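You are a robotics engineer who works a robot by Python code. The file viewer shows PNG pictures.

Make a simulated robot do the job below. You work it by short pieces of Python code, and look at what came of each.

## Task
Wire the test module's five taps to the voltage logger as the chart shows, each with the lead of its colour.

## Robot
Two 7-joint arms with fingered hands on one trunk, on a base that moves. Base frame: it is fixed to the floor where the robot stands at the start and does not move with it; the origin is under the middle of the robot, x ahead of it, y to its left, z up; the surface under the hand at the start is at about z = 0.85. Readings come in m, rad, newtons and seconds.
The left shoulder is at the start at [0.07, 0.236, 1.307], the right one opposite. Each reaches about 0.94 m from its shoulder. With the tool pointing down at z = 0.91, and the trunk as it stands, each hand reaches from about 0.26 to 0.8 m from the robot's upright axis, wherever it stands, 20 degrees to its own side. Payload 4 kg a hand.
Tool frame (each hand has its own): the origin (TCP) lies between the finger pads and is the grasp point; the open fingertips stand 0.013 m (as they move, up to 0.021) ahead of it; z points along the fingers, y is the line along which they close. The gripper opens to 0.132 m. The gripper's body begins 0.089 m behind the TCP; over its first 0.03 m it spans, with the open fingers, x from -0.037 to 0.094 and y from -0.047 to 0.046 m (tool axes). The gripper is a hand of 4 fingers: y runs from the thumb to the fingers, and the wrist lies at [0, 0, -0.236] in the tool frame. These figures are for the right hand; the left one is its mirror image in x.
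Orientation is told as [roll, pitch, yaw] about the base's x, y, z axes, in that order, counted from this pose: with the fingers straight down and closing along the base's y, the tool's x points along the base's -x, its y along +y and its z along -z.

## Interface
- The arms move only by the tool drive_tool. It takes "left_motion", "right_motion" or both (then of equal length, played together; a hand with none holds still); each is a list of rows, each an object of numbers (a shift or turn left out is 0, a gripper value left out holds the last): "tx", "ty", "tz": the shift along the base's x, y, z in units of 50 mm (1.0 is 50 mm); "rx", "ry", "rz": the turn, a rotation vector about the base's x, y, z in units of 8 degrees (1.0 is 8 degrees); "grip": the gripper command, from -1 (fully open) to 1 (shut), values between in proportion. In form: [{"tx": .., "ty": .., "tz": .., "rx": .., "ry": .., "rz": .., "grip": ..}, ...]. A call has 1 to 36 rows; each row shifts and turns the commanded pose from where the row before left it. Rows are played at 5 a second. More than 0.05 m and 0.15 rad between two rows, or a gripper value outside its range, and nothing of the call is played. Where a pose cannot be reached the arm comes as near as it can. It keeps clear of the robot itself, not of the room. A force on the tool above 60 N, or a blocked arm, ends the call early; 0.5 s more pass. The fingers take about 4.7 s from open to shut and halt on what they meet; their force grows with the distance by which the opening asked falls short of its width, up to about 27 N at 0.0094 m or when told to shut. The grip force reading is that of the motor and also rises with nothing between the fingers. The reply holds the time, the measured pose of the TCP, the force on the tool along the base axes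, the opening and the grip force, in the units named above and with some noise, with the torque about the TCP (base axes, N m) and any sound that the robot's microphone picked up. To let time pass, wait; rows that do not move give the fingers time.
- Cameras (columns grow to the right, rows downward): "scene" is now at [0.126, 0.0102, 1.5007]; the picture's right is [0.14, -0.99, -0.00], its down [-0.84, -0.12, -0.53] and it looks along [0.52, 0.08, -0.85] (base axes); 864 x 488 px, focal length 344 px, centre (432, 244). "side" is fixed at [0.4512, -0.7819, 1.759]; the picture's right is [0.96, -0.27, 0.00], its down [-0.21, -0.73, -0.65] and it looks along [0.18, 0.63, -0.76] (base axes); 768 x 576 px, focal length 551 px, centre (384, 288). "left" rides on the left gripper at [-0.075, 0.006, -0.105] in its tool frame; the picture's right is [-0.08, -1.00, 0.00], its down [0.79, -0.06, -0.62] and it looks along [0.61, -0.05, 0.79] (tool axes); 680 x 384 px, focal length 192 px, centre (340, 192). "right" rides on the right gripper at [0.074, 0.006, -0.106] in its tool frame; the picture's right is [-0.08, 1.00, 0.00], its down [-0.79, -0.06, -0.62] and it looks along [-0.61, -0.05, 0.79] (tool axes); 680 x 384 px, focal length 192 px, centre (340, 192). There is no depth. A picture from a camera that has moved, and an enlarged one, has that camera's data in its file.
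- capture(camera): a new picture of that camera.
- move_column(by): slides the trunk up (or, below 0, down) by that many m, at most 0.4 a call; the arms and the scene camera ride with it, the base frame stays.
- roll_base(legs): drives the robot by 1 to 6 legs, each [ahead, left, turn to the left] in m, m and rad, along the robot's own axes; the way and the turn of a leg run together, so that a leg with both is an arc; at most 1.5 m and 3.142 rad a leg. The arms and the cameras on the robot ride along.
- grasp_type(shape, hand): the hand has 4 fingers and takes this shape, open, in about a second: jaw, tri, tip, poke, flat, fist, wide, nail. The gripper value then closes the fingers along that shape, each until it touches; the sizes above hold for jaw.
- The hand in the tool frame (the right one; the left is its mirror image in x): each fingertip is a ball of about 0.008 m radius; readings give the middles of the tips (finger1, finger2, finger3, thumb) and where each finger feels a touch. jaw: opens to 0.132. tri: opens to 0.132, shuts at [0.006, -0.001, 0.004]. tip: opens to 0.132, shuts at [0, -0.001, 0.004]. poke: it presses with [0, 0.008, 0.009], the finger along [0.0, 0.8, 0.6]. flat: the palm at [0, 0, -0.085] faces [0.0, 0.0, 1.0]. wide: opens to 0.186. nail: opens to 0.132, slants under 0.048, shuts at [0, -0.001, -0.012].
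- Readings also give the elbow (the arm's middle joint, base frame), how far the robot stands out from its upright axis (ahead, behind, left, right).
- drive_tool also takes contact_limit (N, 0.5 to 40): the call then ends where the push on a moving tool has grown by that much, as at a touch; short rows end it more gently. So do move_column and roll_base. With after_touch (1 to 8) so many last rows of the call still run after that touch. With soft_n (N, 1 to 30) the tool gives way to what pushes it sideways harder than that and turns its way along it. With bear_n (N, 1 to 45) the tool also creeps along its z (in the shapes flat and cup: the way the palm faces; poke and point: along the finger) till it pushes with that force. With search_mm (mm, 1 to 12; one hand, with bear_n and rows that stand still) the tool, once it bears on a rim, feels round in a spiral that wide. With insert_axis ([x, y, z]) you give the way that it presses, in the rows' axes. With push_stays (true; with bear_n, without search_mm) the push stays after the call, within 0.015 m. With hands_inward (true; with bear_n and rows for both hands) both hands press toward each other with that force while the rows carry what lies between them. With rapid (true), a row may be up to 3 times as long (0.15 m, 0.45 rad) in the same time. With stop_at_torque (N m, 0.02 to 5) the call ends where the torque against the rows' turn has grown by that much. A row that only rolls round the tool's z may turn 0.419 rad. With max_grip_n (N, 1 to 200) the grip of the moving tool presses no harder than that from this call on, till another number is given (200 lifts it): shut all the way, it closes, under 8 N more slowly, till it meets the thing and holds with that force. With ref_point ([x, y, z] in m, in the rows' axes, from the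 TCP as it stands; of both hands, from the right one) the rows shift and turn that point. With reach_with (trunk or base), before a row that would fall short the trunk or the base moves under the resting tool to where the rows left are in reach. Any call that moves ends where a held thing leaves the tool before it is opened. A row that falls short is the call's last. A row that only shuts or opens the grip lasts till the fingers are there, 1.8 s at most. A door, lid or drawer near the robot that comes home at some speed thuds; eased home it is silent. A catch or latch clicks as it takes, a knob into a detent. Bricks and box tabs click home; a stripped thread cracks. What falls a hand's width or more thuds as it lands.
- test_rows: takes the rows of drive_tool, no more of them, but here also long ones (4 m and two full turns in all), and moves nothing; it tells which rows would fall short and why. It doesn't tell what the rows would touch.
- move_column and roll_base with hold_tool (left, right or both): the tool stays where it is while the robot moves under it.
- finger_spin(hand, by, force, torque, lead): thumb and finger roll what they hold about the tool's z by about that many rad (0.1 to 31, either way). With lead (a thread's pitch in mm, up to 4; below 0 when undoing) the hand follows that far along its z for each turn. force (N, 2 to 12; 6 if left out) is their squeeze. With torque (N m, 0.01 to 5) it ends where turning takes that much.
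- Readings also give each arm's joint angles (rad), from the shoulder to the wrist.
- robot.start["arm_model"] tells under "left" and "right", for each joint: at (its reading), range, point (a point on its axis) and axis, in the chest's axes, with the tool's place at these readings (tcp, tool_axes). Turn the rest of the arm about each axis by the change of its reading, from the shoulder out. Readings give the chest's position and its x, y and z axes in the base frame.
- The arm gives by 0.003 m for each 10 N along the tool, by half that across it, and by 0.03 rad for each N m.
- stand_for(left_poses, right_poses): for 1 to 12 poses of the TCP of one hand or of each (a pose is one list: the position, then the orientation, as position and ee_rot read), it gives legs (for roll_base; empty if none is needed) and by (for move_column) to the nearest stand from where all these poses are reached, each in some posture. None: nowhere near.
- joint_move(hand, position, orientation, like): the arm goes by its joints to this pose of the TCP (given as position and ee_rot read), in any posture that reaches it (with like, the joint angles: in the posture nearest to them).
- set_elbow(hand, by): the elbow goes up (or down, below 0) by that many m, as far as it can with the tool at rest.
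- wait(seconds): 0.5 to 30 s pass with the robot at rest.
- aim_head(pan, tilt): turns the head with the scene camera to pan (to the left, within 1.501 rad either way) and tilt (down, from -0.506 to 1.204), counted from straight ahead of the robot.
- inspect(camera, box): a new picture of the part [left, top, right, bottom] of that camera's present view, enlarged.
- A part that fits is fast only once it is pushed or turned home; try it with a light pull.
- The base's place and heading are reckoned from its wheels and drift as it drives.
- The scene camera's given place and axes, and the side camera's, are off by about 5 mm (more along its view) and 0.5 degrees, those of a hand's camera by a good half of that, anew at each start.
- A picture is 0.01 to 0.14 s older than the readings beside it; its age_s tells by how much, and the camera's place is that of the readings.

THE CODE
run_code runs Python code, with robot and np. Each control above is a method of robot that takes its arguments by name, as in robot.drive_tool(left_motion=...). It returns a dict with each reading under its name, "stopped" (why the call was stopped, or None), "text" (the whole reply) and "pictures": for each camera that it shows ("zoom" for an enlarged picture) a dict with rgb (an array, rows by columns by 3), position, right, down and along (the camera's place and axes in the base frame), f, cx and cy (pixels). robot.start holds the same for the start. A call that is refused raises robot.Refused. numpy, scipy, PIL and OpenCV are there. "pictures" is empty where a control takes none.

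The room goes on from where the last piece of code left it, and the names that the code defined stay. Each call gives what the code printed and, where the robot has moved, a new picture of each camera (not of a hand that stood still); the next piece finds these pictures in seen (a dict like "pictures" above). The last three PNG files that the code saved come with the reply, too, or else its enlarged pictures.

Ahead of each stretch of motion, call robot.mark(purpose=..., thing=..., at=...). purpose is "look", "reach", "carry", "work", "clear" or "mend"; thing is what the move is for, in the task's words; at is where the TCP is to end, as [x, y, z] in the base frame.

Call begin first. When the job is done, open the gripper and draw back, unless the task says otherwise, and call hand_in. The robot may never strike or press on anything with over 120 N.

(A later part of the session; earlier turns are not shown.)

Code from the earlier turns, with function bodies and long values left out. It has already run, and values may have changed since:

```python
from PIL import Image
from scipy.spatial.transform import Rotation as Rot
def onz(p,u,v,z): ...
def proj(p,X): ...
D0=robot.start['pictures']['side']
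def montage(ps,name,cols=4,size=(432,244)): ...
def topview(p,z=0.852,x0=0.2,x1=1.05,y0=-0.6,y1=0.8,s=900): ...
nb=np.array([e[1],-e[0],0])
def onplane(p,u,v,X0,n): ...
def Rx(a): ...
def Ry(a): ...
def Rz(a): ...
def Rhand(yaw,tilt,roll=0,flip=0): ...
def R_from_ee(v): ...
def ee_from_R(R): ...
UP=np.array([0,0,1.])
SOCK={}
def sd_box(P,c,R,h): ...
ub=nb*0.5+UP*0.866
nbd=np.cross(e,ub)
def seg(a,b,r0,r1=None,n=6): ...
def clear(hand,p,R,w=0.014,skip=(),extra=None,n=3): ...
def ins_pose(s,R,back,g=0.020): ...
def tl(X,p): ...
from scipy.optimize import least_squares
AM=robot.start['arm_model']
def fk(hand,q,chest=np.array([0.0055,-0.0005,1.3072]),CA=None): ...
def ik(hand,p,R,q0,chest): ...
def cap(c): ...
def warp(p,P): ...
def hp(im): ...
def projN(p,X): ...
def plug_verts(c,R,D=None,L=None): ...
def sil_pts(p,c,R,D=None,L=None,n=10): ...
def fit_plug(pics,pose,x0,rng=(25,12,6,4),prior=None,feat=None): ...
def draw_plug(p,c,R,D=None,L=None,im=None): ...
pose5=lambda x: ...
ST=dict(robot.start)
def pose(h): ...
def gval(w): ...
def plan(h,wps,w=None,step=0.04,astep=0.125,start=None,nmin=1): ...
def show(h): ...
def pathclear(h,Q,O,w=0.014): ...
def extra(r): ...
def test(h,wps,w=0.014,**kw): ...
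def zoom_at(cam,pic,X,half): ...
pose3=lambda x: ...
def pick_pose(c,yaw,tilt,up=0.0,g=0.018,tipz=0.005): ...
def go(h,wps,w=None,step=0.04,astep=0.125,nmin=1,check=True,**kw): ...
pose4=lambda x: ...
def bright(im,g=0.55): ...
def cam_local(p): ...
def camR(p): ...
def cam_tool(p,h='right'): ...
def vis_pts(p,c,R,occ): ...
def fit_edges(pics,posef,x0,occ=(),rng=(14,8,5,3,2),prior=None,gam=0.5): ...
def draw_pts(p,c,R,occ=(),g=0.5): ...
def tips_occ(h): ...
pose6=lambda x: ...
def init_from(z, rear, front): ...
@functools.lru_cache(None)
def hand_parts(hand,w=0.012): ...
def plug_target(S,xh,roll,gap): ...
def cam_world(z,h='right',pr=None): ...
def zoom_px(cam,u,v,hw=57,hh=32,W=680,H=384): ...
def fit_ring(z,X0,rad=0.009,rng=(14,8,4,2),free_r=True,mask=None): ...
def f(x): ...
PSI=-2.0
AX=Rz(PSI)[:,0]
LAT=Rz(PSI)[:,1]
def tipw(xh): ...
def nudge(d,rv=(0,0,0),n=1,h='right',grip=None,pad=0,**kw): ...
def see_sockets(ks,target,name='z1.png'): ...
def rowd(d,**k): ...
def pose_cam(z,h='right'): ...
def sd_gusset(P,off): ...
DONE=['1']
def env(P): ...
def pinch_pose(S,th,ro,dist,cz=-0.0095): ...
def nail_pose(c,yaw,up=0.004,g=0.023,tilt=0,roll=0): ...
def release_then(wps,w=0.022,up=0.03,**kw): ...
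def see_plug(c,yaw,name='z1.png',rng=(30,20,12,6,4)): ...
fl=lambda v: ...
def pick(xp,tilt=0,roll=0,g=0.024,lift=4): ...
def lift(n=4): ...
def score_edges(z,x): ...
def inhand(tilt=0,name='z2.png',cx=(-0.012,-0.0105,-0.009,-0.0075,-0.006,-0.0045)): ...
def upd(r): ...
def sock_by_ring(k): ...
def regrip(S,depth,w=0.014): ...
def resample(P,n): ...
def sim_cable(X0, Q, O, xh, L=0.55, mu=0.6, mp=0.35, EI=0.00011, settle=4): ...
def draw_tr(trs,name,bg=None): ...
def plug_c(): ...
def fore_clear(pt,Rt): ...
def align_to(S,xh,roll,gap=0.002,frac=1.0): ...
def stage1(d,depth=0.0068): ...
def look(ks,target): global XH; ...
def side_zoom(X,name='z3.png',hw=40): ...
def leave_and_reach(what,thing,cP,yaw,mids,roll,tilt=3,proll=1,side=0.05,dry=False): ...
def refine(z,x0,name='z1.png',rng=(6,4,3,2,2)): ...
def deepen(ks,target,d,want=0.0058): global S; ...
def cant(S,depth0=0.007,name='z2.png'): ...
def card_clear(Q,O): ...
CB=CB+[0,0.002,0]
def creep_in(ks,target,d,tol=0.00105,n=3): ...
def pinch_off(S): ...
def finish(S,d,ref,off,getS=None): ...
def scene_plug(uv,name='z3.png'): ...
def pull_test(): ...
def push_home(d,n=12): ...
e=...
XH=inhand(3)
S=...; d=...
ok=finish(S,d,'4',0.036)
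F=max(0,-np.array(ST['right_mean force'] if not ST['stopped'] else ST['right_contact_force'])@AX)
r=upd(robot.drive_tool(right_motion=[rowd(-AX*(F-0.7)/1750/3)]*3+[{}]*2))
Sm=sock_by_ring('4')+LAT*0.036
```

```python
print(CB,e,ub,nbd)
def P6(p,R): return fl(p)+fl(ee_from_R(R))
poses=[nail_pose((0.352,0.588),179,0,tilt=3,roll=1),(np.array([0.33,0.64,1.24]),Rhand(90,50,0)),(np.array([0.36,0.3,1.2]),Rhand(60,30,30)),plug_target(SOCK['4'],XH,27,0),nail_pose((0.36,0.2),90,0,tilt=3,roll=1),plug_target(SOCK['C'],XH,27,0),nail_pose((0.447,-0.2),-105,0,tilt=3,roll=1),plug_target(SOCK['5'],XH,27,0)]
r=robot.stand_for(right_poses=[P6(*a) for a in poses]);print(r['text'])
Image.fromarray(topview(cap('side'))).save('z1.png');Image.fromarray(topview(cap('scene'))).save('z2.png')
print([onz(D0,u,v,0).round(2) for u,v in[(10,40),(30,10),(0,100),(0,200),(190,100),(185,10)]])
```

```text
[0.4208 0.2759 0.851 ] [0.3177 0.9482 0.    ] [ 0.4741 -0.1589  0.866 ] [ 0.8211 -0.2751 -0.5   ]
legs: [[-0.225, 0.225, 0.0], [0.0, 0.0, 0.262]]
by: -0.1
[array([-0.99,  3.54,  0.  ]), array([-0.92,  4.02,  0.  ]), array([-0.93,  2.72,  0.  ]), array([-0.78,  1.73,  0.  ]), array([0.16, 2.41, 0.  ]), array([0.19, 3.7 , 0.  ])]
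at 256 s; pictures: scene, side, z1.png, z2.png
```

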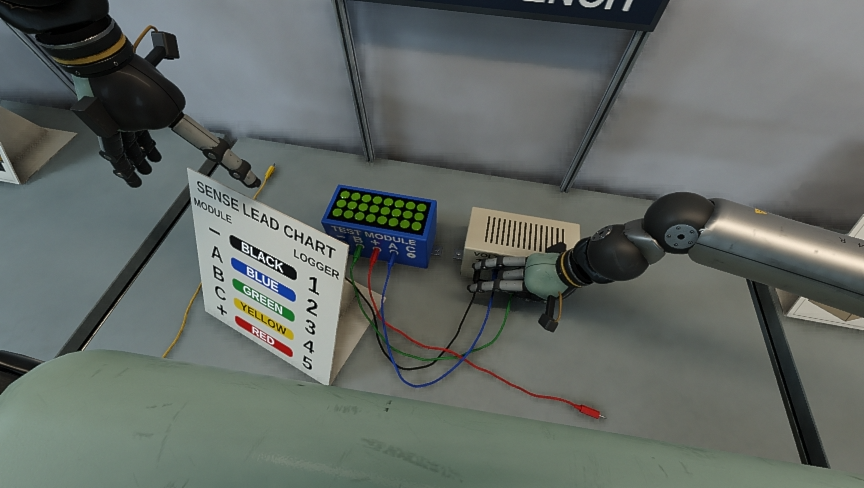

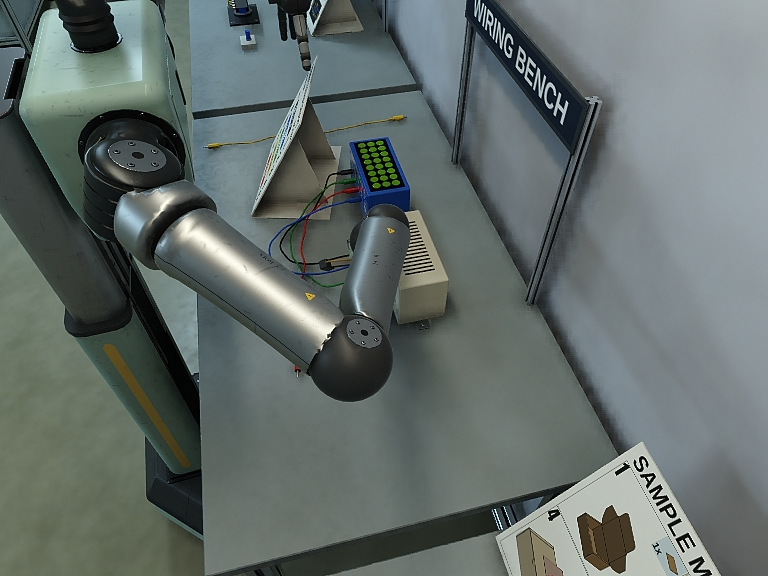

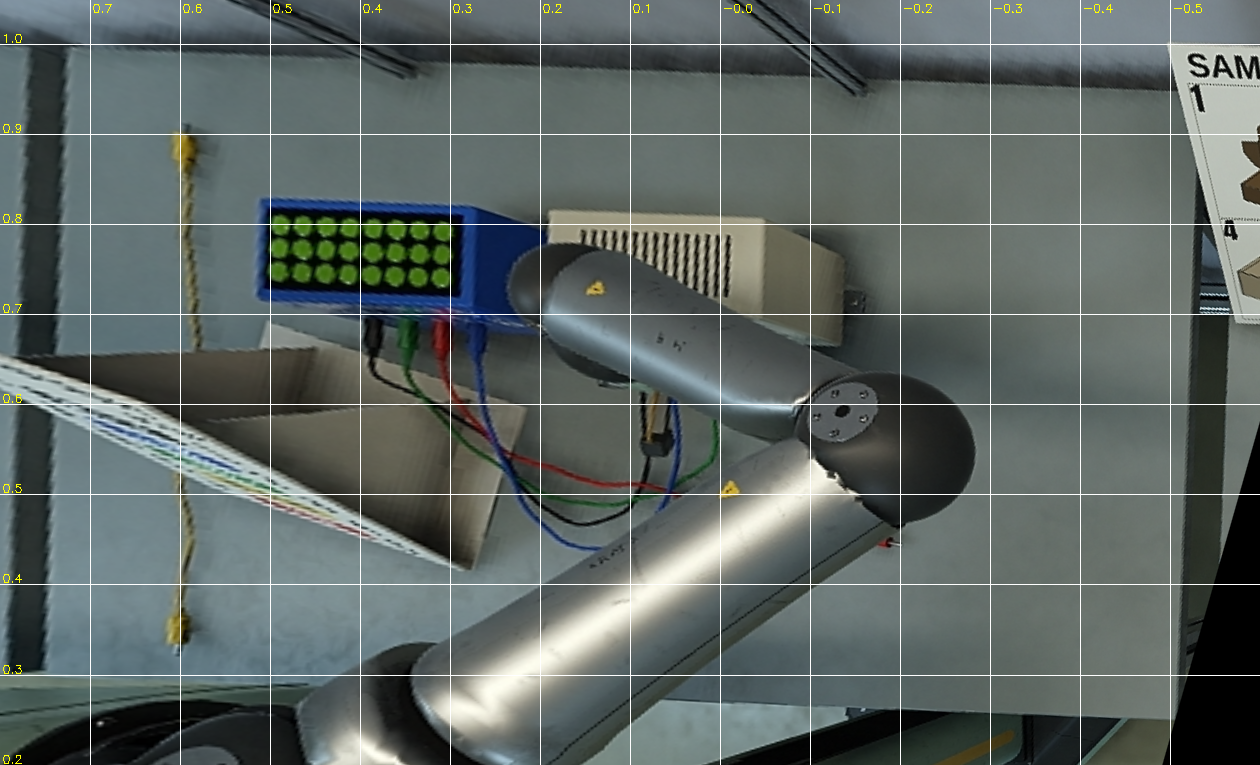

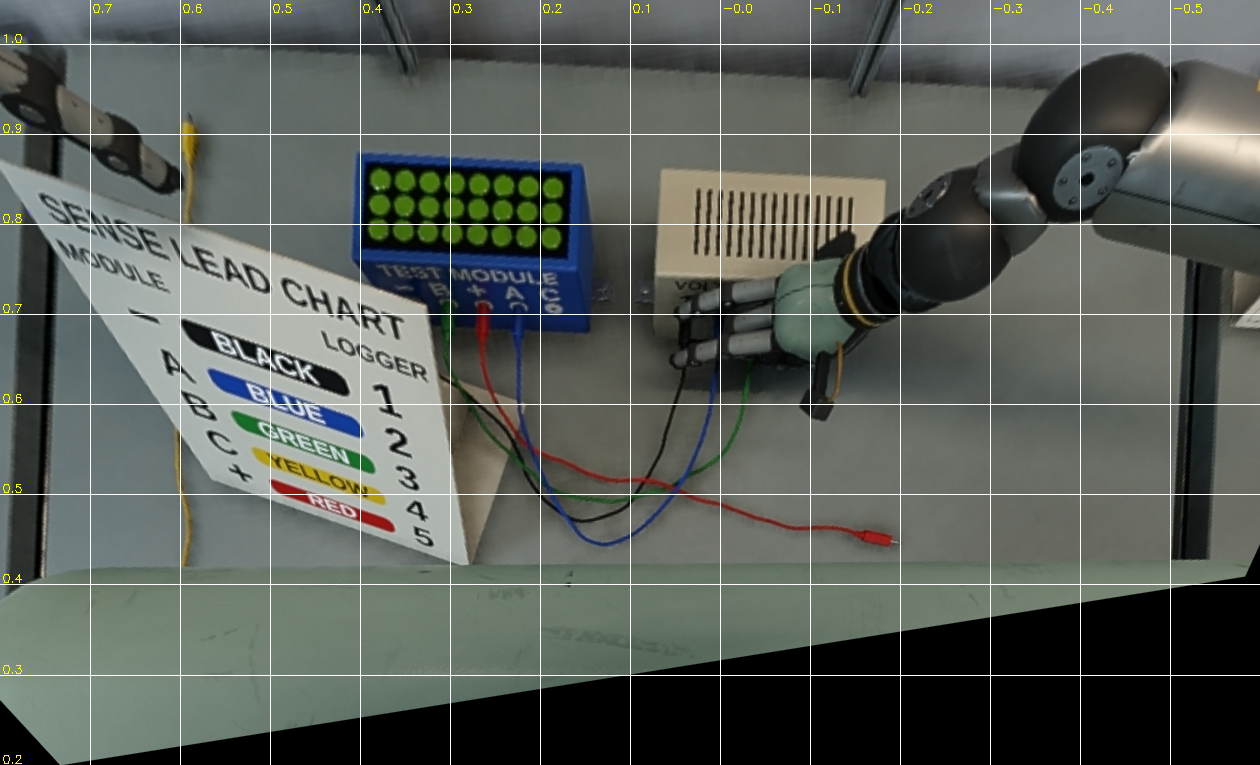

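```python
RG=np.array(AM['right']['range'])
def ikS(p,R,q0,st,pull=0.03):
    # st=(bx,by,heading deg,dz): pose into the robot's own frame
    H=Rz(st[2]);pl=H.T@(np.array(p)-[st[0],st[1],0]);Rl=H.T@R;ch=np.array([0.0055,-0.0005,1.3072+st[3]])
    def f(q):
        P,RR_,_=fk('right',q,ch);m=np.minimum(q-RG[:,0],RG[:,1]-q)
        return np.r_[(P-pl)*30,Rot.from_matrix(RR_@Rl.T).as_rotvec()*6,(q-q0)*pull,np.maximum(0,0.35-m)*0.3]
    s=least_squares(f,np.clip(q0,RG[:,0]+.02,RG[:,1]-.02),bounds=(RG[:,0]+.01,RG[:,1]-.01));q=s.x
    m=np.minimum(q-RG[:,0],RG[:,1]-q);pts=fk('right',q,ch)[2]
    sg=np.array(seg(pts[3],pts[4],0.055,0.045,8)+seg(pts[4],pl,0.045,0.045,6))
    dch=(sd_box(sg[:,:3],ch+[0.005,0,-0.03],np.eye(3),np.array([0.13,0.19,0.14]))-sg[:,3]).min()
    W=sg[:8,:3]@H.T+[st[0],st[1],0];denv=min((v-sg[:8,3]).min() for v in env(W).values())
    return q,np.linalg.norm(s.fun[:6]),m.min(),int(m.argmin())+1,dch,denv,H@pts[3]+[st[0],st[1],0]
poses=[(np.array([0.34,0.2,0.96]),Rhand(40,10,15)),(np.array([0.33,0.42,0.94]),Rhand(110,10,0)),nail_pose((0.352,0.595),179,0.035,tilt=3,roll=1),nail_pose((0.352,0.595),179,0,tilt=3,roll=1),(np.array([0.34,0.62,1.05]),Rhand(135,20,-10)),(np.array([0.33,0.64,1.24]),Rhand(90,55,0)),(np.array([0.34,0.4,1.2]),Rhand(75,45,10)),(np.array([0.38,0.1,1.1]),Rhand(50,25,20)),(np.array([0.45,-0.15,1.0]),Rhand(10,10,25)),plug_target(SOCK['4'],XH,27,0),nail_pose((0.36,0.2),90,0,tilt=3,roll=1),plug_target(SOCK['C'],XH,27,0),nail_pose((0.447,-0.19),-100,0,tilt=3,roll=1),plug_target(SOCK['5'],XH,27,0)]
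for st in[(-0.008,0.29,15,-0.1),(-0.05,0.25,30,0),(-0.1,0.2,40,0),(-0.1,0.25,35,0),(-0.05,0.33,20,0),(0,0.45,0,0)]:
    q=np.array(ST['right_joint angles']);print(st)
    for p_,R_ in poses:
        q,er,m,j,dc,de,el=ikS(p_,R_,q,st);print('  ',np.round(p_,2),'err %.2f m %.2f j%d chest %.2f env %.2f'%(er,m,j,dc,de),q.round(2),el.round(2))
```

```text
.69  0.42 -1.3   1.99 -0.98 -0.27  0.49] [0.47 0.15 1.35]
   [0.34 0.4  1.2 ] err 0.46 m 0.01 j4 chest 0.13 env 0.25 [ 1.35  0.87 -0.71  2.5  -1.46  0.05  0.89] [ 0.46 -0.02  1.28]
   [0.38 0.1  1.1 ] err 0.24 m 0.01 j4 chest 0.18 env 0.36 [ 1.9   2.03 -1.5   2.5  -1.39  0.48  0.33] [ 0.19 -0.26  1.27]
   [ 0.45 -0.15  1.  ] err 0.00 m 0.34 j5 chest 0.29 env 0.38 [ 1.32  2.18 -1.57  1.84 -1.12  0.51  0.12] [ 0.14 -0.27  1.35]
   [ 0.63 -0.06  0.89] err 0.00 m 0.58 j5 chest 0.34 env 0.19 [ 1.22  1.55 -1.66  1.33 -0.89  0.51  0.43] [ 0.33 -0.2   1.29]
   [0.36 0.19 0.85] err 0.00 m 0.22 j4 chest 0.18 env 0.13 [ 1.39  1.07 -1.97  2.29 -1.13 -0.41  0.08] [ 0.44 -0.08  1.26]
   [0.64 0.19 0.89] err 0.00 m 0.65 j5 chest 0.32 env 0.14 [ 1.34  1.24 -1.7   1.57 -0.82  0.17  0.9 ] [ 0.41 -0.13  1.27]
   [ 0.45 -0.18  0.85] err 0.00 m 0.48 j5 chest 0.33 env 0.25 [ 1.28  1.88 -1.89  1.83 -0.99 -0.11  2.19] [ 0.23 -0.25  1.32]
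   [ 0.63 -0.09  0.89] err 0.00 m 0.56 j5 chest 0.34 env 0.19 [ 1.36  1.56 -1.83  1.23 -0.91  0.58  0.35] [ 0.33 -0.2   1.29]
(-0.1, 0.2, 40, 0)
   [0.34 0.2  0.96] err 0.01 m 0.01 j4 chest 0.18 env 0.23 [ 1.28  1.54 -1.5   2.5  -1.13 -0.16  0.92] [ 0.36 -0.17  1.3 ]
   [0.33 0.42 0.94] err 0.00 m 0.34 j5 chest 0.24 env 0.18 [ 1.67  0.63 -1.89  1.99 -1.12 -0.06  0.12] [0.45 0.12 1.33]
   [0.36 0.59 0.88] err 0.00 m 0.30 j2 chest 0.22 env 0.26 [ 1.61 -0.1  -2.19  0.94 -1.07  0.44 -1.29] [0.33 0.33 1.3 ]
   [0.36 0.59 0.85] err 0.00 m 0.28 j2 chest 0.21 env 0.25 [ 1.5  -0.12 -2.12  0.81 -1.12  0.36 -1.4 ] [0.32 0.34 1.27]
   [0.34 0.62 1.05] err 0.00 m 0.35 j5 chest 0.24 env 0.21 [ 1.71  0.3  -1.69  1.45 -1.12  0.16 -0.48] [0.41 0.23 1.35]
   [0.33 0.64 1.24] err 0.00 m 0.52 j5 chest 0.24 env 0.21 [ 1.69  0.58 -1.34  1.9  -0.95 -0.23  0.41] [0.44 0.13 1.35]
   [0.34 0.4  1.2 ] err 0.01 m 0.02 j4 chest 0.15 env 0.32 [ 1.76  1.19 -1.27  2.49 -1.12 -0.02  0.87] [ 0.42 -0.08  1.35]
   [0.38 0.1  1.1 ] err 0.01 m 0.02 j4 chest 0.21 env 0.39 [ 1.47  2.16 -1.26  2.49 -1.13  0.43  0.41] [ 0.17 -0.28  1.33]
   [ 0.45 -0.15  1.  ] err 0.00 m 0.28 j2 chest 0.27 env 0.38 [ 1.37  2.29 -1.62  1.82 -1.12  0.49  0.17] [ 0.13 -0.28  1.35]
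   [ 0.63 -0.06  0.89] err 0.00 m 0.65 j5 chest 0.34 env 0.19 [ 1.29  1.64 -1.79  1.27 -0.81  0.56  0.5 ] [ 0.33 -0.2   1.3 ]
   [0.36 0.19 0.85] err 0.00 m 0.30 j4 chest 0.22 env 0.13 [ 1.37  1.2  -1.91  2.21 -1.12 -0.35  0.06] [ 0.42 -0.08  1.27]
   [0.64 0.19 0.89] err 0.00 m 0.67 j5 chest 0.32 env 0.14 [ 1.32  1.33 -1.68  1.47 -0.8   0.22  0.91] [ 0.4  -0.12  1.28]
   [ 0.45 -0.18  0.85] err 0.00 m 0.51 j5 chest 0.32 env 0.25 [ 1.28  1.96 -1.93  1.8  -0.96 -0.08  2.25] [ 0.24 -0.26  1.33]
   [ 0.63 -0.09  0.89] err 0.00 m 0.65 j5 chest 0.34 env 0.19 [ 1.22  1.65 -1.76  1.19 -0.81  0.63  0.43] [ 0.33 -0.2   1.3 ]
(-0.1, 0.25, 35, 0)
   [0.34 0.2  0.96] err 0.00 m 0.03 j4 chest 0.18 env 0.23 [ 1.27  1.58 -1.48  2.48 -1.12 -0.11  0.78] [ 0.31 -0.17  1.3 ]
   [0.33 0.42 0.94] err 0.00 m 0.34 j5 chest 0.23 env 0.19 [ 1.67  0.65 -1.89  2.06 -1.13 -0.07  0.07] [0.44 0.11 1.33]
   [0.36 0.59 0.88] err 0.00 m 0.33 j2 chest 0.22 env 0.26 [ 1.64 -0.07 -2.17  1.11 -1.05  0.38 -1.26] [0.35 0.34 1.32]
   [0.36 0.59 0.85] err 0.00 m 0.33 j2 chest 0.22 env 0.23 [ 1.52 -0.08 -2.08  1.   -1.12  0.27 -1.37] [0.34 0.34 1.27]
   [0.34 0.62 1.05] err 0.00 m 0.35 j5 chest 0.24 env 0.21 [ 1.72  0.32 -1.68  1.56 -1.12  0.15 -0.48] [0.41 0.23 1.35]
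   [0.33 0.64 1.24] err 0.00 m 0.52 j5 chest 0.23 env 0.22 [ 1.69  0.6  -1.33  1.98 -0.94 -0.2   0.42] [0.44 0.13 1.35]
   [0.34 0.4  1.2 ] err 0.08 m 0.01 j4 chest 0.15 env 0.32 [ 1.49  1.2  -0.95  2.5  -1.2   0.06  0.77] [ 0.4  -0.07  1.31]
   [0.38 0.1  1.1 ] err 0.00 m 0.10 j4 chest 0.22 env 0.39 [ 1.4   2.14 -1.23  2.41 -1.13  0.49  0.28] [ 0.14 -0.25  1.34]
   [ 0.45 -0.15  1.  ] err 0.00 m 0.39 j5 chest 0.30 env 0.38 [ 1.24  2.17 -1.57  1.69 -1.08  0.58  0.09] [ 0.14 -0.24  1.36]
   [ 0.63 -0.06  0.89] err 0.00 m 0.55 j5 chest 0.34 env 0.18 [ 1.16  1.52 -1.63  1.09 -0.92  0.62  0.35] [ 0.33 -0.16  1.29]
   [0.36 0.19 0.85] err 0.00 m 0.30 j4 chest 0.22 env 0.13 [ 1.34  1.23 -1.87  2.21 -1.13 -0.35 -0.06] [ 0.39 -0.08  1.27]
   [0.64 0.19 0.89] err 0.00 m 0.61 j5 chest 0.32 env 0.14 [ 1.27  1.28 -1.6   1.4  -0.86  0.26  0.81] [ 0.38 -0.1   1.27]
   [ 0.45 -0.18  0.85] err 0.00 m 0.50 j5 chest 0.33 env 0.25 [ 1.25  1.88 -1.88  1.69 -0.96 -0.02  2.16] [ 0.23 -0.23  1.32]
   [ 0.63 -0.09  0.89] err 0.00 m 0.56 j5 chest 0.34 env 0.19 [ 1.42  1.51 -1.94  0.99 -0.91  0.71  0.29] [ 0.33 -0.16  1.29]
(-0.05, 0.33, 20, 0)
   [0.34 0.2  0.96] err 0.01 m 0.01 j4 chest 0.17 env 0.24 [ 1.47  1.46 -1.68  2.5  -1.15 -0.08  0.66] [ 0.28 -0.17  1.3 ]
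   [0.33 0.42 0.94] err 0.00 m 0.34 j5 chest 0.21 env 0.19 [ 1.67  0.48 -1.89  2.16 -1.12 -0.09  0.07] [0.44 0.12 1.33]
   [0.36 0.59 0.88] err 0.00 m 0.21 j2 chest 0.21 env 0.22 [ 1.6  -0.19 -2.02  1.28 -1.14  0.21 -1.28] [0.38 0.34 1.3 ]
   [0.36 0.59 0.85] err 0.00 m 0.20 j2 chest 0.21 env 0.21 [ 1.5  -0.2  -2.01  1.2  -1.15  0.15 -1.34] [0.38 0.34 1.27]
   [0.34 0.62 1.05] err 0.00 m 0.35 j5 chest 0.23 env 0.20 [ 1.71  0.16 -1.63  1.71 -1.12  0.12 -0.44] [0.43 0.23 1.35]
   [0.33 0.64 1.24] err 0.00 m 0.42 j4 chest 0.20 env 0.21 [ 1.67  0.43 -1.27  2.09 -0.97 -0.19  0.45] [0.44 0.13 1.35]
   [0.34 0.4  1.2 ] err 0.42 m 0.01 j4 chest 0.14 env 0.28 [ 1.22  0.89 -0.56  2.5  -1.46  0.18  0.69] [ 0.4  -0.03  1.25]
   [0.38 0.1  1.1 ] err 0.00 m 0.14 j4 chest 0.21 env 0.39 [ 1.25  1.98 -1.11  2.37 -1.13  0.55  0.16] [ 0.12 -0.21  1.36]
   [ 0.45 -0.15  1.  ] err 0.00 m 0.35 j5 chest 0.33 env 0.38 [ 1.    1.92 -1.33  1.58 -1.12  0.63 -0.02] [ 0.14 -0.21  1.36]
   [ 0.63 -0.06  0.89] err 0.00 m 0.34 j5 chest 0.32 env 0.18 [ 1.28  1.25 -1.63  0.92 -1.12  0.59  0.12] [ 0.33 -0.12  1.27]
   [0.36 0.19 0.85] err 0.00 m 0.27 j4 chest 0.20 env 0.13 [ 1.4   1.1  -1.95  2.24 -1.13 -0.36 -0.16] [ 0.37 -0.09  1.26]
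   [0.64 0.19 0.89] err 0.00 m 0.53 j5 chest 0.30 env 0.14 [ 1.31  1.09 -1.6   1.39 -0.93  0.25  0.71] [ 0.37 -0.08  1.26]
   [ 0.45 -0.18  0.85] err 0.00 m 0.43 j5 chest 0.34 env 0.25 [ 1.22  1.68 -1.77  1.6  -1.04 -0.03  2.01] [ 0.21 -0.2   1.3 ]
   [ 0.63 -0.09  0.89] err 0.00 m 0.35 j3 chest 0.32 env 0.18 [ 1.59  1.23 -2.22  0.89 -0.86  0.83  0.26] [ 0.34 -0.12  1.29]
(0, 0.45, 0, 0)
   [0.34 0.2  0.96] err 0.00 m 0.14 j4 chest 0.19 env 0.24 [ 1.7   1.34 -1.91  2.37 -1.15  0.06  0.34] [ 0.18 -0.12  1.31]
   [0.33 0.42 0.94] err 0.00 m 0.25 j4 chest 0.16 env 0.20 [ 1.66  0.41 -1.89  2.26 -1.12 -0.09 -0.12] [0.4  0.1  1.33]
   [0.36 0.59 0.88] err 0.00 m 0.12 j2 chest 0.18 env 0.21 [ 1.59 -0.28 -1.96  1.53 -1.17  0.09 -1.31] [0.4  0.34 1.3 ]
   [0.36 0.59 0.85] err 0.00 m 0.12 j2 chest 0.19 env 0.19 [ 1.49 -0.28 -1.98  1.46 -1.18  0.02 -1.37] [0.39 0.34 1.27]
   [0.34 0.62 1.05] err 0.00 m 0.35 j5 chest 0.16 env 0.21 [ 1.71  0.05 -1.59  1.91 -1.12  0.13 -0.48] [0.42 0.23 1.35]
   [0.33 0.64 1.24] err 0.00 m 0.28 j4 chest 0.14 env 0.20 [ 1.49  0.28 -1.05  2.23 -1.12 -0.1   0.37] [0.41 0.14 1.3 ]
   [0.34 0.4  1.2 ] err 0.30 m 0.01 j4 chest 0.13 env 0.31 [ 1.13  0.83 -0.47  2.5  -1.46  0.38  0.44] [ 0.3  -0.03  1.23]
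   [0.38 0.1  1.1 ] err 0.00 m 0.34 j5 chest 0.25 env 0.38 [ 0.3   1.81 -0.26  2.13 -1.13  0.67 -0.13] [ 0.08 -0.13  1.39]
   [ 0.45 -0.15  1.  ] err 0.00 m 0.48 j1 chest 0.31 env 0.36 [-0.67  2.01 -0.03  1.24 -0.75  1.    0.  ] [ 0.19 -0.1   1.4 ]
   [ 0.63 -0.06  0.89] err 1.54 m 0.01 j1 chest 0.28 env 0.24 [-1.14  2.36  0.04  1.22  0.08  0.74  0.98] [ 0.31 -0.03  1.38]
   [0.36 0.19 0.85] err 0.04 m 0.01 j1 chest 0.21 env 0.15 [-1.14  2.56  0.31  2.21 -0.48 -0.17 -0.31] [0.35 0.03 1.4 ]
   [0.64 0.19 0.89] err 1.09 m 0.01 j1 chest 0.26 env 0.13 [-1.14  2.56  0.28  1.53 -0.02  0.46  1.19] [0.35 0.03 1.4 ]
   [ 0.45 -0.18  0.85] err 0.01 m 0.04 j1 chest 0.29 env 0.25 [-1.11  2.22 -0.03  1.37 -0.39  0.41  2.26] [ 0.27 -0.06  1.37]
   [ 0.63 -0.09  0.89] err 1.77 m 0.01 j1 chest 0.28 env 0.24 [-1.14  2.32  0.03  1.17  0.06  0.76  0.93] [ 0.3  -0.04  1.38]
at 256 s; pictures: none, as the robot has not moved
```

```python
STD=(-0.13,0.25,38,0)
def chart_d(X):
    en=env(X);return min(en['board'].min(),sd_box(X,CB+e*0.15+nb*0.092,np.stack([e,nb,UP],1),np.array([0.151,0.094,0.003])).min())
def arm_path(Q,O,st,q,pr=False):
    out=[]
    for p_,R_ in zip(Q,O):
        q,er,m,j,dc,de,el=ikS(p_,R_,q,st);out.append((round(m,2),j,round(er,2),round(dc,2),round(de,2),p_.round(2).tolist()))
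        if pr: print(out[-1],q.round(2))
    print('least margin',min(out),'chest',min(o[3] for o in out),'env',min(o[4] for o in out));return q
Y0=resample([(0.34,0.595,0.855),(0.89,0.59,0.855)],23)
s0=nail_pose((0.352,0.595),179,0.0,tilt=3,roll=1,g=0.0255)
pt,Rt=plug_target(SOCK['4'],XH,27,0.009)
def ypath(zt,xm):
    return [(s0[0]+[0,0,0.032],s0[1]),(np.array([0.335,0.63,1.05]),Rhand(140,20,-10)),(np.array([0.31,0.64,zt]),Rhand(100,50,0)),(np.array([xm-0.02,0.48,zt-0.04]),Rhand(85,42,5)),(np.array([xm,0.28,1.08]),Rhand(65,22,8)),(np.array([xm+0.03,0.05,1.0]),Rhand(40,12,15)),(np.array([0.48,-0.10,0.95]),Rhand(10,5,24)),(pt+[-0.014,-0.025,0.022],Rt),(pt,Rt)]
trs=[]
for zt,xm in[(1.24,0.35),(1.2,0.34)]:
    rows,Q,O=plan('right',ypath(zt,xm),start=s0,step=0.04);print(len(rows),pathclear('right',Q[3:],O[3:]))
    tr=sim_cable(Y0,Q,O,XH,mp=0.25,EI=1.5e-4);trs.append(tr)
    print([round(chart_d(X)*1e3) for X in tr]);print('min x on table',min(X[X[:,2]<0.86][:,0].min() for X in tr))
    arm_path(Q[::2],O[::2],STD,np.array([1.5,-0.1,-2.1,0.9,-1.1,0.3,-1.4]))
draw_tr(trs,'z1.png')
```

```text
43 ((10.0, 'finger', 'plug3'), 40)
free plug [0.49  0.374 0.852] yaw 79
[31, 31, 31, 34, 36, 40, 44, 48, 51, 52, 53, 52, 52, 51, 51, 51, 51, 46, 33, 21, 11, 5, 1, -2, -2, -3, -3, -2, -3, -4, -3, -2, -2, -2, -2, -2, -2, -2, -2, -2, -2, -2, -2, -2, -2, -2, -2, -2]
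min x on table 0.34
least margin (np.float64(0.02), 4, np.float64(0.01), np.float64(0.19), np.float64(0.31), [0.35, 0.28, 1.08]) chest 0.18 env 0.2
43 ((10.0, 'finger', 'plug3'), 40)
free plug [0.501 0.373 0.852] yaw 76
[31, 31, 31, 34, 36, 40, 44, 48, 51, 51, 51, 51, 51, 51, 52, 50, 50, 46, 31, 15, 8, 1, -2, 0, -2, -2, -3, -2, -3, -2, -2, -2, -2, -2, -2, -2, -2, -2, -2, -2, -2, -2, -2, -2, -2, -2, -2, -2]
min x on table 0.34
least margin (np.float64(0.01), 4, np.float64(0.01), np.float64(0.17), np.float64(0.32), [0.33, 0.34, 1.1]) chest 0.17 env 0.2
at 256 s; pictures: z1.png
```

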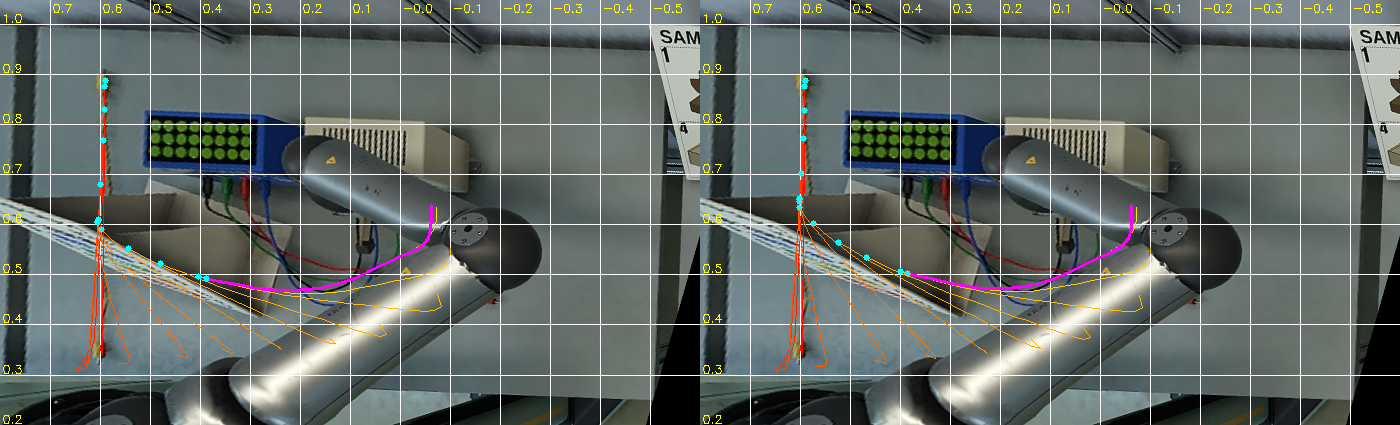

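```python
def ypath(zt,xm,x0=0.30):
    return [(s0[0]+[0,0,0.032],s0[1]),(np.array([0.335,0.62,1.08]),Rhand(148,22,-12)),(np.array([x0,0.62,zt]),Rhand(108,70,0)),(np.array([xm-0.02,0.45,zt-0.07]),Rhand(100,58,0)),(np.array([xm,0.24,1.14]),Rhand(78,32,0)),(np.array([xm+0.035,0.02,1.02]),Rhand(45,14,10)),(np.array([0.48,-0.12,0.96]),Rhand(12,5,22)),(pt+[-0.014,-0.025,0.022],Rt),(pt,Rt)]
trs=[]
for zt,xm in[(1.37,0.35),(1.34,0.34)]:
    rows,Q,O=plan('right',ypath(zt,xm),start=s0,step=0.04);print(len(rows),pathclear('right',Q[3:],O[3:]))
    tr=sim_cable(Y0,Q,O,XH,mp=0.25,EI=1.5e-4);trs.append(tr)
    print([round(chart_d(X)*1e3) for X in tr]);print('min x on table',min(X[X[:,2]<0.9][:,0].min() for X in tr))
    arm_path(Q[::2],O[::2],STD,np.array([1.5,-0.1,-2.1,0.9,-1.1,0.3,-1.4]),pr=zt>1.35)
draw_tr(trs,'z1.png')
```

```text
47 ((10.0, 'finger', 'plug3'), 44)
free plug [0.379 0.34  0.852] yaw 95
[31, 31, 31, 33, 38, 42, 45, 47, 47, 46, 47, 45, 42, 40, 43, 75, 112, 129, 130, 130, 130, 130, 130, 130, 127, 120, 118, 112, 106, 105, 94, 80, 70, 59, 52, 48, 44, 41, 38, 37, 34, 33, 33, 32, 32, 32, 32, 32, 32, 32, 32, 32]
min x on table 0.33960095108647137
(np.float64(0.36), 5, np.float64(0.0), np.float64(0.22), np.float64(0.25), [0.36, 0.59, 0.85]) [ 1.52  0.01 -2.1   0.98 -1.11  0.3  -1.42]
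(np.float64(0.35), 5, np.float64(0.0), np.float64(0.23), np.float64(0.25), [0.36, 0.59, 0.89]) [ 1.62  0.06 -2.08  1.09 -1.12  0.33 -1.35]
(np.float64(0.35), 5, np.float64(0.0), np.float64(0.23), np.float64(0.24), [0.35, 0.6, 0.96]) [ 1.7   0.21 -1.94  1.27 -1.12  0.34 -1.15]
(np.float64(0.35), 5, np.float64(0.0), np.float64(0.24), np.float64(0.24), [0.34, 0.62, 1.03]) [ 1.75  0.33 -1.8   1.41 -1.12  0.33 -0.93]
(np.float64(0.37), 5, np.float64(0.0), np.float64(0.25), np.float64(0.23), [0.33, 0.62, 1.1]) [ 1.77  0.46 -1.66  1.54 -1.1   0.33 -0.72]
(np.float64(0.4), 5, np.float64(0.0), np.float64(0.25), np.float64(0.24), [0.32, 0.62, 1.18]) [ 1.79  0.57 -1.51  1.63 -1.07  0.38 -0.53]
(np.float64(0.44), 5, np.float64(0.0), np.float64(0.26), np.float64(0.25), [0.31, 0.62, 1.26]) [ 1.79  0.65 -1.36  1.7  -1.02  0.41 -0.3 ]
(np.float64(0.52), 5, np.float64(0.0), np.float64(0.25), np.float64(0.25), [0.3, 0.62, 1.33]) [ 1.77  0.71 -1.24  1.77 -0.94  0.37 -0.08]
(np.float64(0.63), 4, np.float64(0.0), np.float64(0.25), np.float64(0.25), [0.3, 0.62, 1.37]) [ 1.7   0.78 -1.14  1.88 -0.82  0.25  0.13]
(np.float64(0.54), 4, np.float64(0.0), np.float64(0.24), np.float64(0.26), [0.3, 0.6, 1.36]) [ 1.69  0.85 -1.12  1.97 -0.84  0.2   0.22]
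(np.float64(0.37), 4, np.float64(0.0), np.float64(0.23), np.float64(0.3), [0.32, 0.52, 1.33]) [ 1.68  1.07 -1.1   2.15 -0.9   0.27  0.26]
(np.float64(0.23), 4, np.float64(0.0), np.float64(0.21), np.float64(0.33), [0.33, 0.44, 1.29]) [ 1.56  1.27 -0.95  2.28 -1.    0.33  0.26]
(np.float64(0.12), 4, np.float64(0.0), np.float64(0.19), np.float64(0.36), [0.34, 0.38, 1.25]) [ 1.47  1.41 -0.84  2.39 -1.1   0.35  0.3 ]
(np.float64(0.02), 4, np.float64(0.01), np.float64(0.18), np.float64(0.37), [0.34, 0.33, 1.21]) [ 1.44  1.57 -0.87  2.49 -1.14  0.35  0.31]
(np.float64(0.01), 4, np.float64(0.3), np.float64(0.18), np.float64(0.37), [0.35, 0.27, 1.16]) [ 2.5   1.67 -1.94  2.5  -1.34  0.35  0.25]
(np.float64(0.01), 4, np.float64(0.37), np.float64(0.2), np.float64(0.36), [0.35, 0.21, 1.12]) [ 2.23  1.81 -1.73  2.5  -1.46  0.32  0.19]
(np.float64(0.01), 4, np.float64(0.09), np.float64(0.22), np.float64(0.36), [0.36, 0.15, 1.08]) [ 1.51  2.01 -1.27  2.5  -1.24  0.28  0.16]
(np.float64(0.1), 4, np.float64(0.0), np.float64(0.25), np.float64(0.36), [0.37, 0.08, 1.05]) [ 1.28  2.14 -1.28  2.41 -1.13  0.26  0.11]
(np.float64(0.25), 4, np.float64(0.0), np.float64(0.29), np.float64(0.36), [0.39, 0.02, 1.02]) [ 1.22  2.16 -1.36  2.27 -1.12  0.26  0.08]
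(np.float64(0.38), 5, np.float64(0.0), np.float64(0.3), np.float64(0.39), [0.41, -0.05, 1.0]) [ 1.2   2.16 -1.48  2.01 -1.08  0.36  0.03]
(np.float64(0.38), 5, np.float64(0.0), np.float64(0.31), np.float64(0.34), [0.45, -0.11, 0.97]) [ 1.17  2.06 -1.55  1.68 -1.08  0.49  0.03]
(np.float64(0.39), 5, np.float64(0.0), np.float64(0.33), np.float64(0.29), [0.5, -0.12, 0.95]) [ 1.17  1.9  -1.59  1.41 -1.07  0.58  0.11]
(np.float64(0.41), 5, np.float64(0.0), np.float64(0.34), np.float64(0.24), [0.58, -0.1, 0.93]) [ 1.16  1.67 -1.59  1.11 -1.05  0.65  0.18]
(np.float64(0.51), 5, np.float64(0.0), np.float64(0.34), np.float64(0.19), [0.61, -0.07, 0.9]) [ 1.13  1.54 -1.61  0.98 -0.96  0.69  0.29]
least margin (np.float64(0.01), 4, np.float64(0.09), np.float64(0.22), np.float64(0.36), [0.36, 0.15, 1.08]) chest 0.18 env 0.19
46 ((10.0, 'finger', 'plug3'), 43)
free plug [0.414 0.348 0.852] yaw 89
[31, 31, 31, 33, 38, 41, 45, 47, 46, 46, 47, 45, 44, 41, 41, 43, 54, 58, 59, 59, 59, 59, 59, 59, 59, 59, 60, 61, 61, 58, 53, 47, 40, 32, 26, 21, 16, 12, 11, 6, 6, 6, 6, 6, 6, 6, 6, 6, 6, 6, 6]
min x on table 0.34
least margin (np.float64(0.01), 4, np.float64(0.06), np.float64(0.22), np.float64(0.37), [0.36, 0.12, 1.07]) chest 0.18 env 0.19
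at 256 s; pictures: z1.png
```

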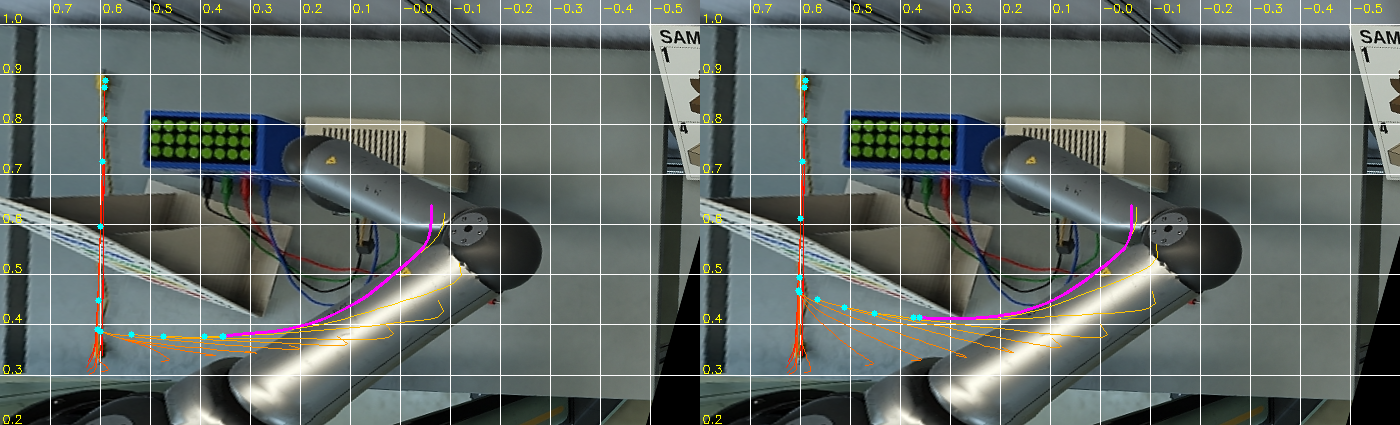

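```python
STD=(-0.135,0.245,38,0)
p,R=pose('right');zr=Rz(PSI)@Rx(27)@UP
wpo=[(p+zr*0.02-AX*0.003,R),(p+zr*0.03-AX*0.012-LAT*0.04+UP*0.012,R),(np.array([0.575,-0.125,0.935]),Rhand(10,3,16))]
test('right',wpo,0.02)
rows,Q,O=plan('right',wpo);print([clear('right',q,o,0.02)[0] for q,o in zip(Q,O)])
bx,by,bh=ST['robot x, y, heading'];th=np.radians(STD[2])-bh
disp=Rz(-np.degrees(bh))@np.array([STD[0]-bx,STD[1]-by,0]);leg=Rz(-np.degrees(th)/2)@disp*(th/2)/np.sin(th/2);print(leg,th)
rel=Rz(-np.degrees(bh))@(Q[-1]-[bx,by,0]);pl,Rl=pose('left');rell=Rz(-np.degrees(bh))@(pl-[bx,by,0]);print(pl,ST['left_elbow'])
for arc in(1,0):
  for s in np.linspace(0.1,1,10):
    a=th*s;b=np.array([bx,by,0])+Rz(np.degrees(bh+a/2*arc))@leg*s*(np.sin(a/2)/(a/2) if arc else 1)
    H=Rz(np.degrees(bh+a));print(b.round(2),(b+H@rel).round(2),clear('right',b+H@rel,Rz(np.degrees(a))@O[-1],0.02)[0],(b+H@rell).round(2))
```

```text
7 ((1.5, 'thumb', 'plug3'), 0) every row is in reach
right fingertips at the last pose, as now bent (base frame): [[0.54, -0.054, 0.952], [0.574, -0.123, 0.948], [0.585, -0.048, 0.955], [0.577, -0.14, 0.945]]
[(1.5, 'thumb', 'plug3'), (4.6, 'spare', 'logger'), (8.8, 'spare', 'logger'), (18.0, 'spare', 'logger'), (31.5, 'spare', 'logger'), (50.3, 'spare', 'logger'), (59.4, 'spare', 'plug3'), (62.9, 'spare', 'plug3')]
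[-0.2787  0.2876  0.    ] 0.6502251157578453
[0.5994 0.439  1.1706] [0.3531, 0.5986, 1.4813]
[0.19 0.1  0.  ] [ 0.56 -0.07  0.94] (76.9, 'thumb', 'logger') [0.55 0.49 1.17]
[0.16 0.12 0.  ] [ 0.54 -0.02  0.94] (79.1, 'thumb', 'plug3') [0.49 0.54 1.17]
[0.12 0.15 0.  ] [0.51 0.02 0.94] (79.3, 'thumb', 'table') [0.43 0.58 1.17]
[0.09 0.17 0.  ] [0.49 0.07 0.94] (79.3, 'thumb', 'table') [0.37 0.62 1.17]
[0.06 0.19 0.  ] [0.46 0.12 0.94] (58.1, 'spare', 'board') [0.3  0.66 1.17]
[0.02 0.2  0.  ] [0.42 0.16 0.94] (63.5, 'spare', 'board') [0.23 0.69 1.17]
[-0.02  0.22  0.  ] [0.39 0.2  0.94] (73.4, 'box', 'board') [0.16 0.72 1.17]
[-0.06  0.23  0.  ] [0.35 0.24 0.94] (79.3, 'thumb', 'table') [0.09 0.74 1.17]
[-0.1   0.24  0.  ] [0.31 0.27 0.94] (79.3, 'thumb', 'table') [0.02 0.76 1.17]
[-0.14  0.24  0.  ] [0.27 0.31 0.94] (79.3, 'thumb', 'table') [-0.05  0.77  1.17]
[0.19 0.1  0.  ] [ 0.56 -0.07  0.94] (75.9, 'thumb', 'logger') [0.55 0.49 1.17]
[0.16 0.13 0.  ] [ 0.54 -0.02  0.94] (74.8, 'thumb', 'plug3') [0.49 0.54 1.17]
[0.13 0.15 0.  ] [0.52 0.03 0.94] (79.3, 'thumb', 'table') [0.44 0.59 1.17]
[0.1  0.18 0.  ] [0.5  0.09 0.94] (61.1, 'spare', 'board') [0.38 0.64 1.17]
[0.08 0.21 0.  ] [0.48 0.14 0.94] (27.0, 'spare', 'board') [0.32 0.68 1.17]
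[0.05 0.24 0.  ] [0.45 0.2  0.94] (34.0, 'spare', 'board') [0.26 0.73 1.17]
[0.02 0.27 0.  ] [0.43 0.25 0.94] (24.0, 'box', 'board') [0.2  0.77 1.17]
[-0.01  0.3   0.  ] [0.4  0.31 0.94] (18.9, 'thumb', 'board') [0.14 0.81 1.17]
[-0.04  0.32  0.  ] [0.37 0.36 0.94] (51.5, 'thumb', 'board') [0.08 0.84 1.17]
[-0.07  0.35  0.  ] [0.34 0.42 0.94] (79.3, 'thumb', 'table') [0.02 0.88 1.17]
at 256 s; pictures: scene, side
```

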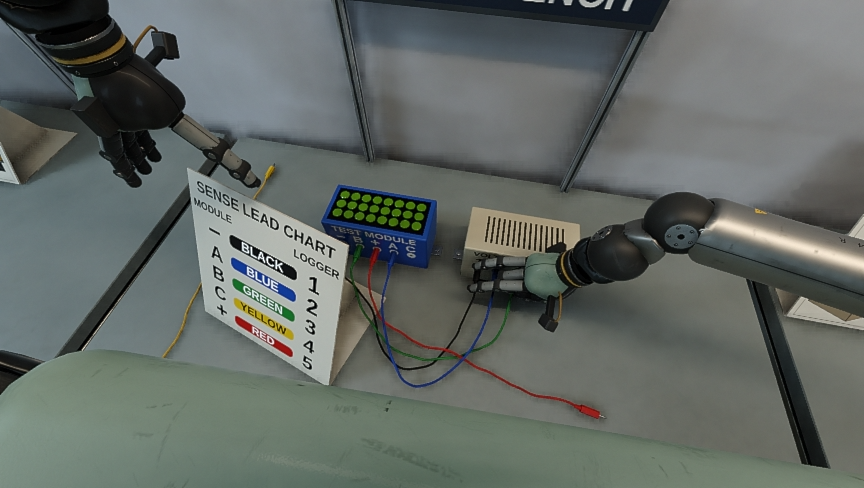

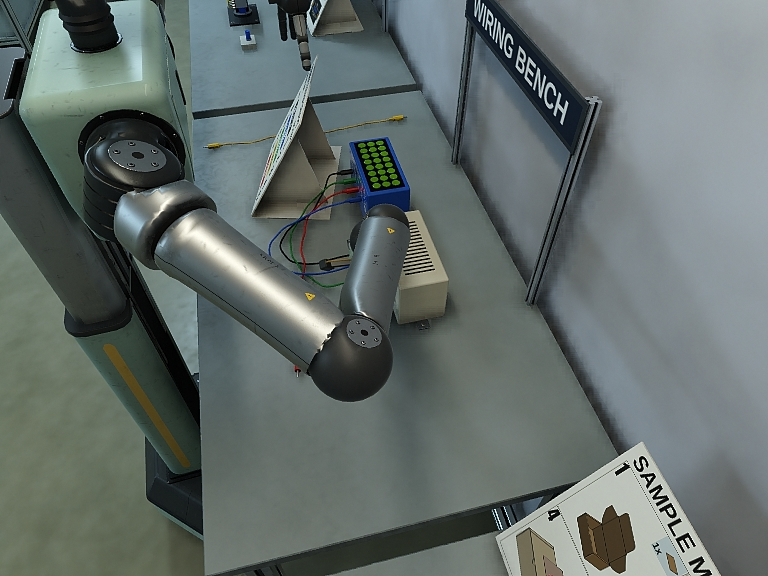

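```python
robot.mark(purpose='clear',thing='green lead',at=fl(wpo[-1][0]))
upd(robot.drive_tool(right_motion=[{'grip':gval(0.021)}]))
go('right',wpo)
SC0=cap('scene');ZS0=[zoom_px('scene',*proj(SC0,X),72,40,864,488) for X in(SOCK['3'],SOCK['A'])]
robot.mark(purpose='reach',thing='yellow lead',at=fl(s0[0]))
r=upd(robot.roll_base(legs=[[float(leg[0]),float(leg[1]),float(th)]]));show('right');extra(r);print(ST['robot x, y, heading'],ST['chest position'],ST['head pan, tilt'])
a=side_zoom(SOCK['2'],'z1.png');b=side_zoom(SOCK['+'],'z2.png')
```

```text
* right joints allow a turn about the tool's z of [1.92, -4.014]
right pos [0.5746, -0.1264, 0.9348] rot [0.2798, -0.0519, 0.1588] F [-0.3, -1.0, -0.3] w 0.0203 fF 0.1 q [1.312, 1.169, -1.559, 2.37, -1.215, -0.127, 0.991] stopped None t 258.7
  err mm [-0.4 -1.4 -0.2] deg [ 0.02 -0.09 -0.07]
right pos [0.2663, 0.3038, 0.9341] rot [0.2839, -0.045, 0.7986] F [0.0, 0.3, -0.5] w 0.0203 fF 0.1 q [1.312, 1.166, -1.557, 2.363, -1.215, -0.12, 0.99] stopped None t 261.4
[-0.1384, 0.2533, 0.654] [-0.132, 0.2478, 1.307] [0.143, 1.009]
at 261 s; pictures: scene, right, left, side, z1.png, z2.png
```

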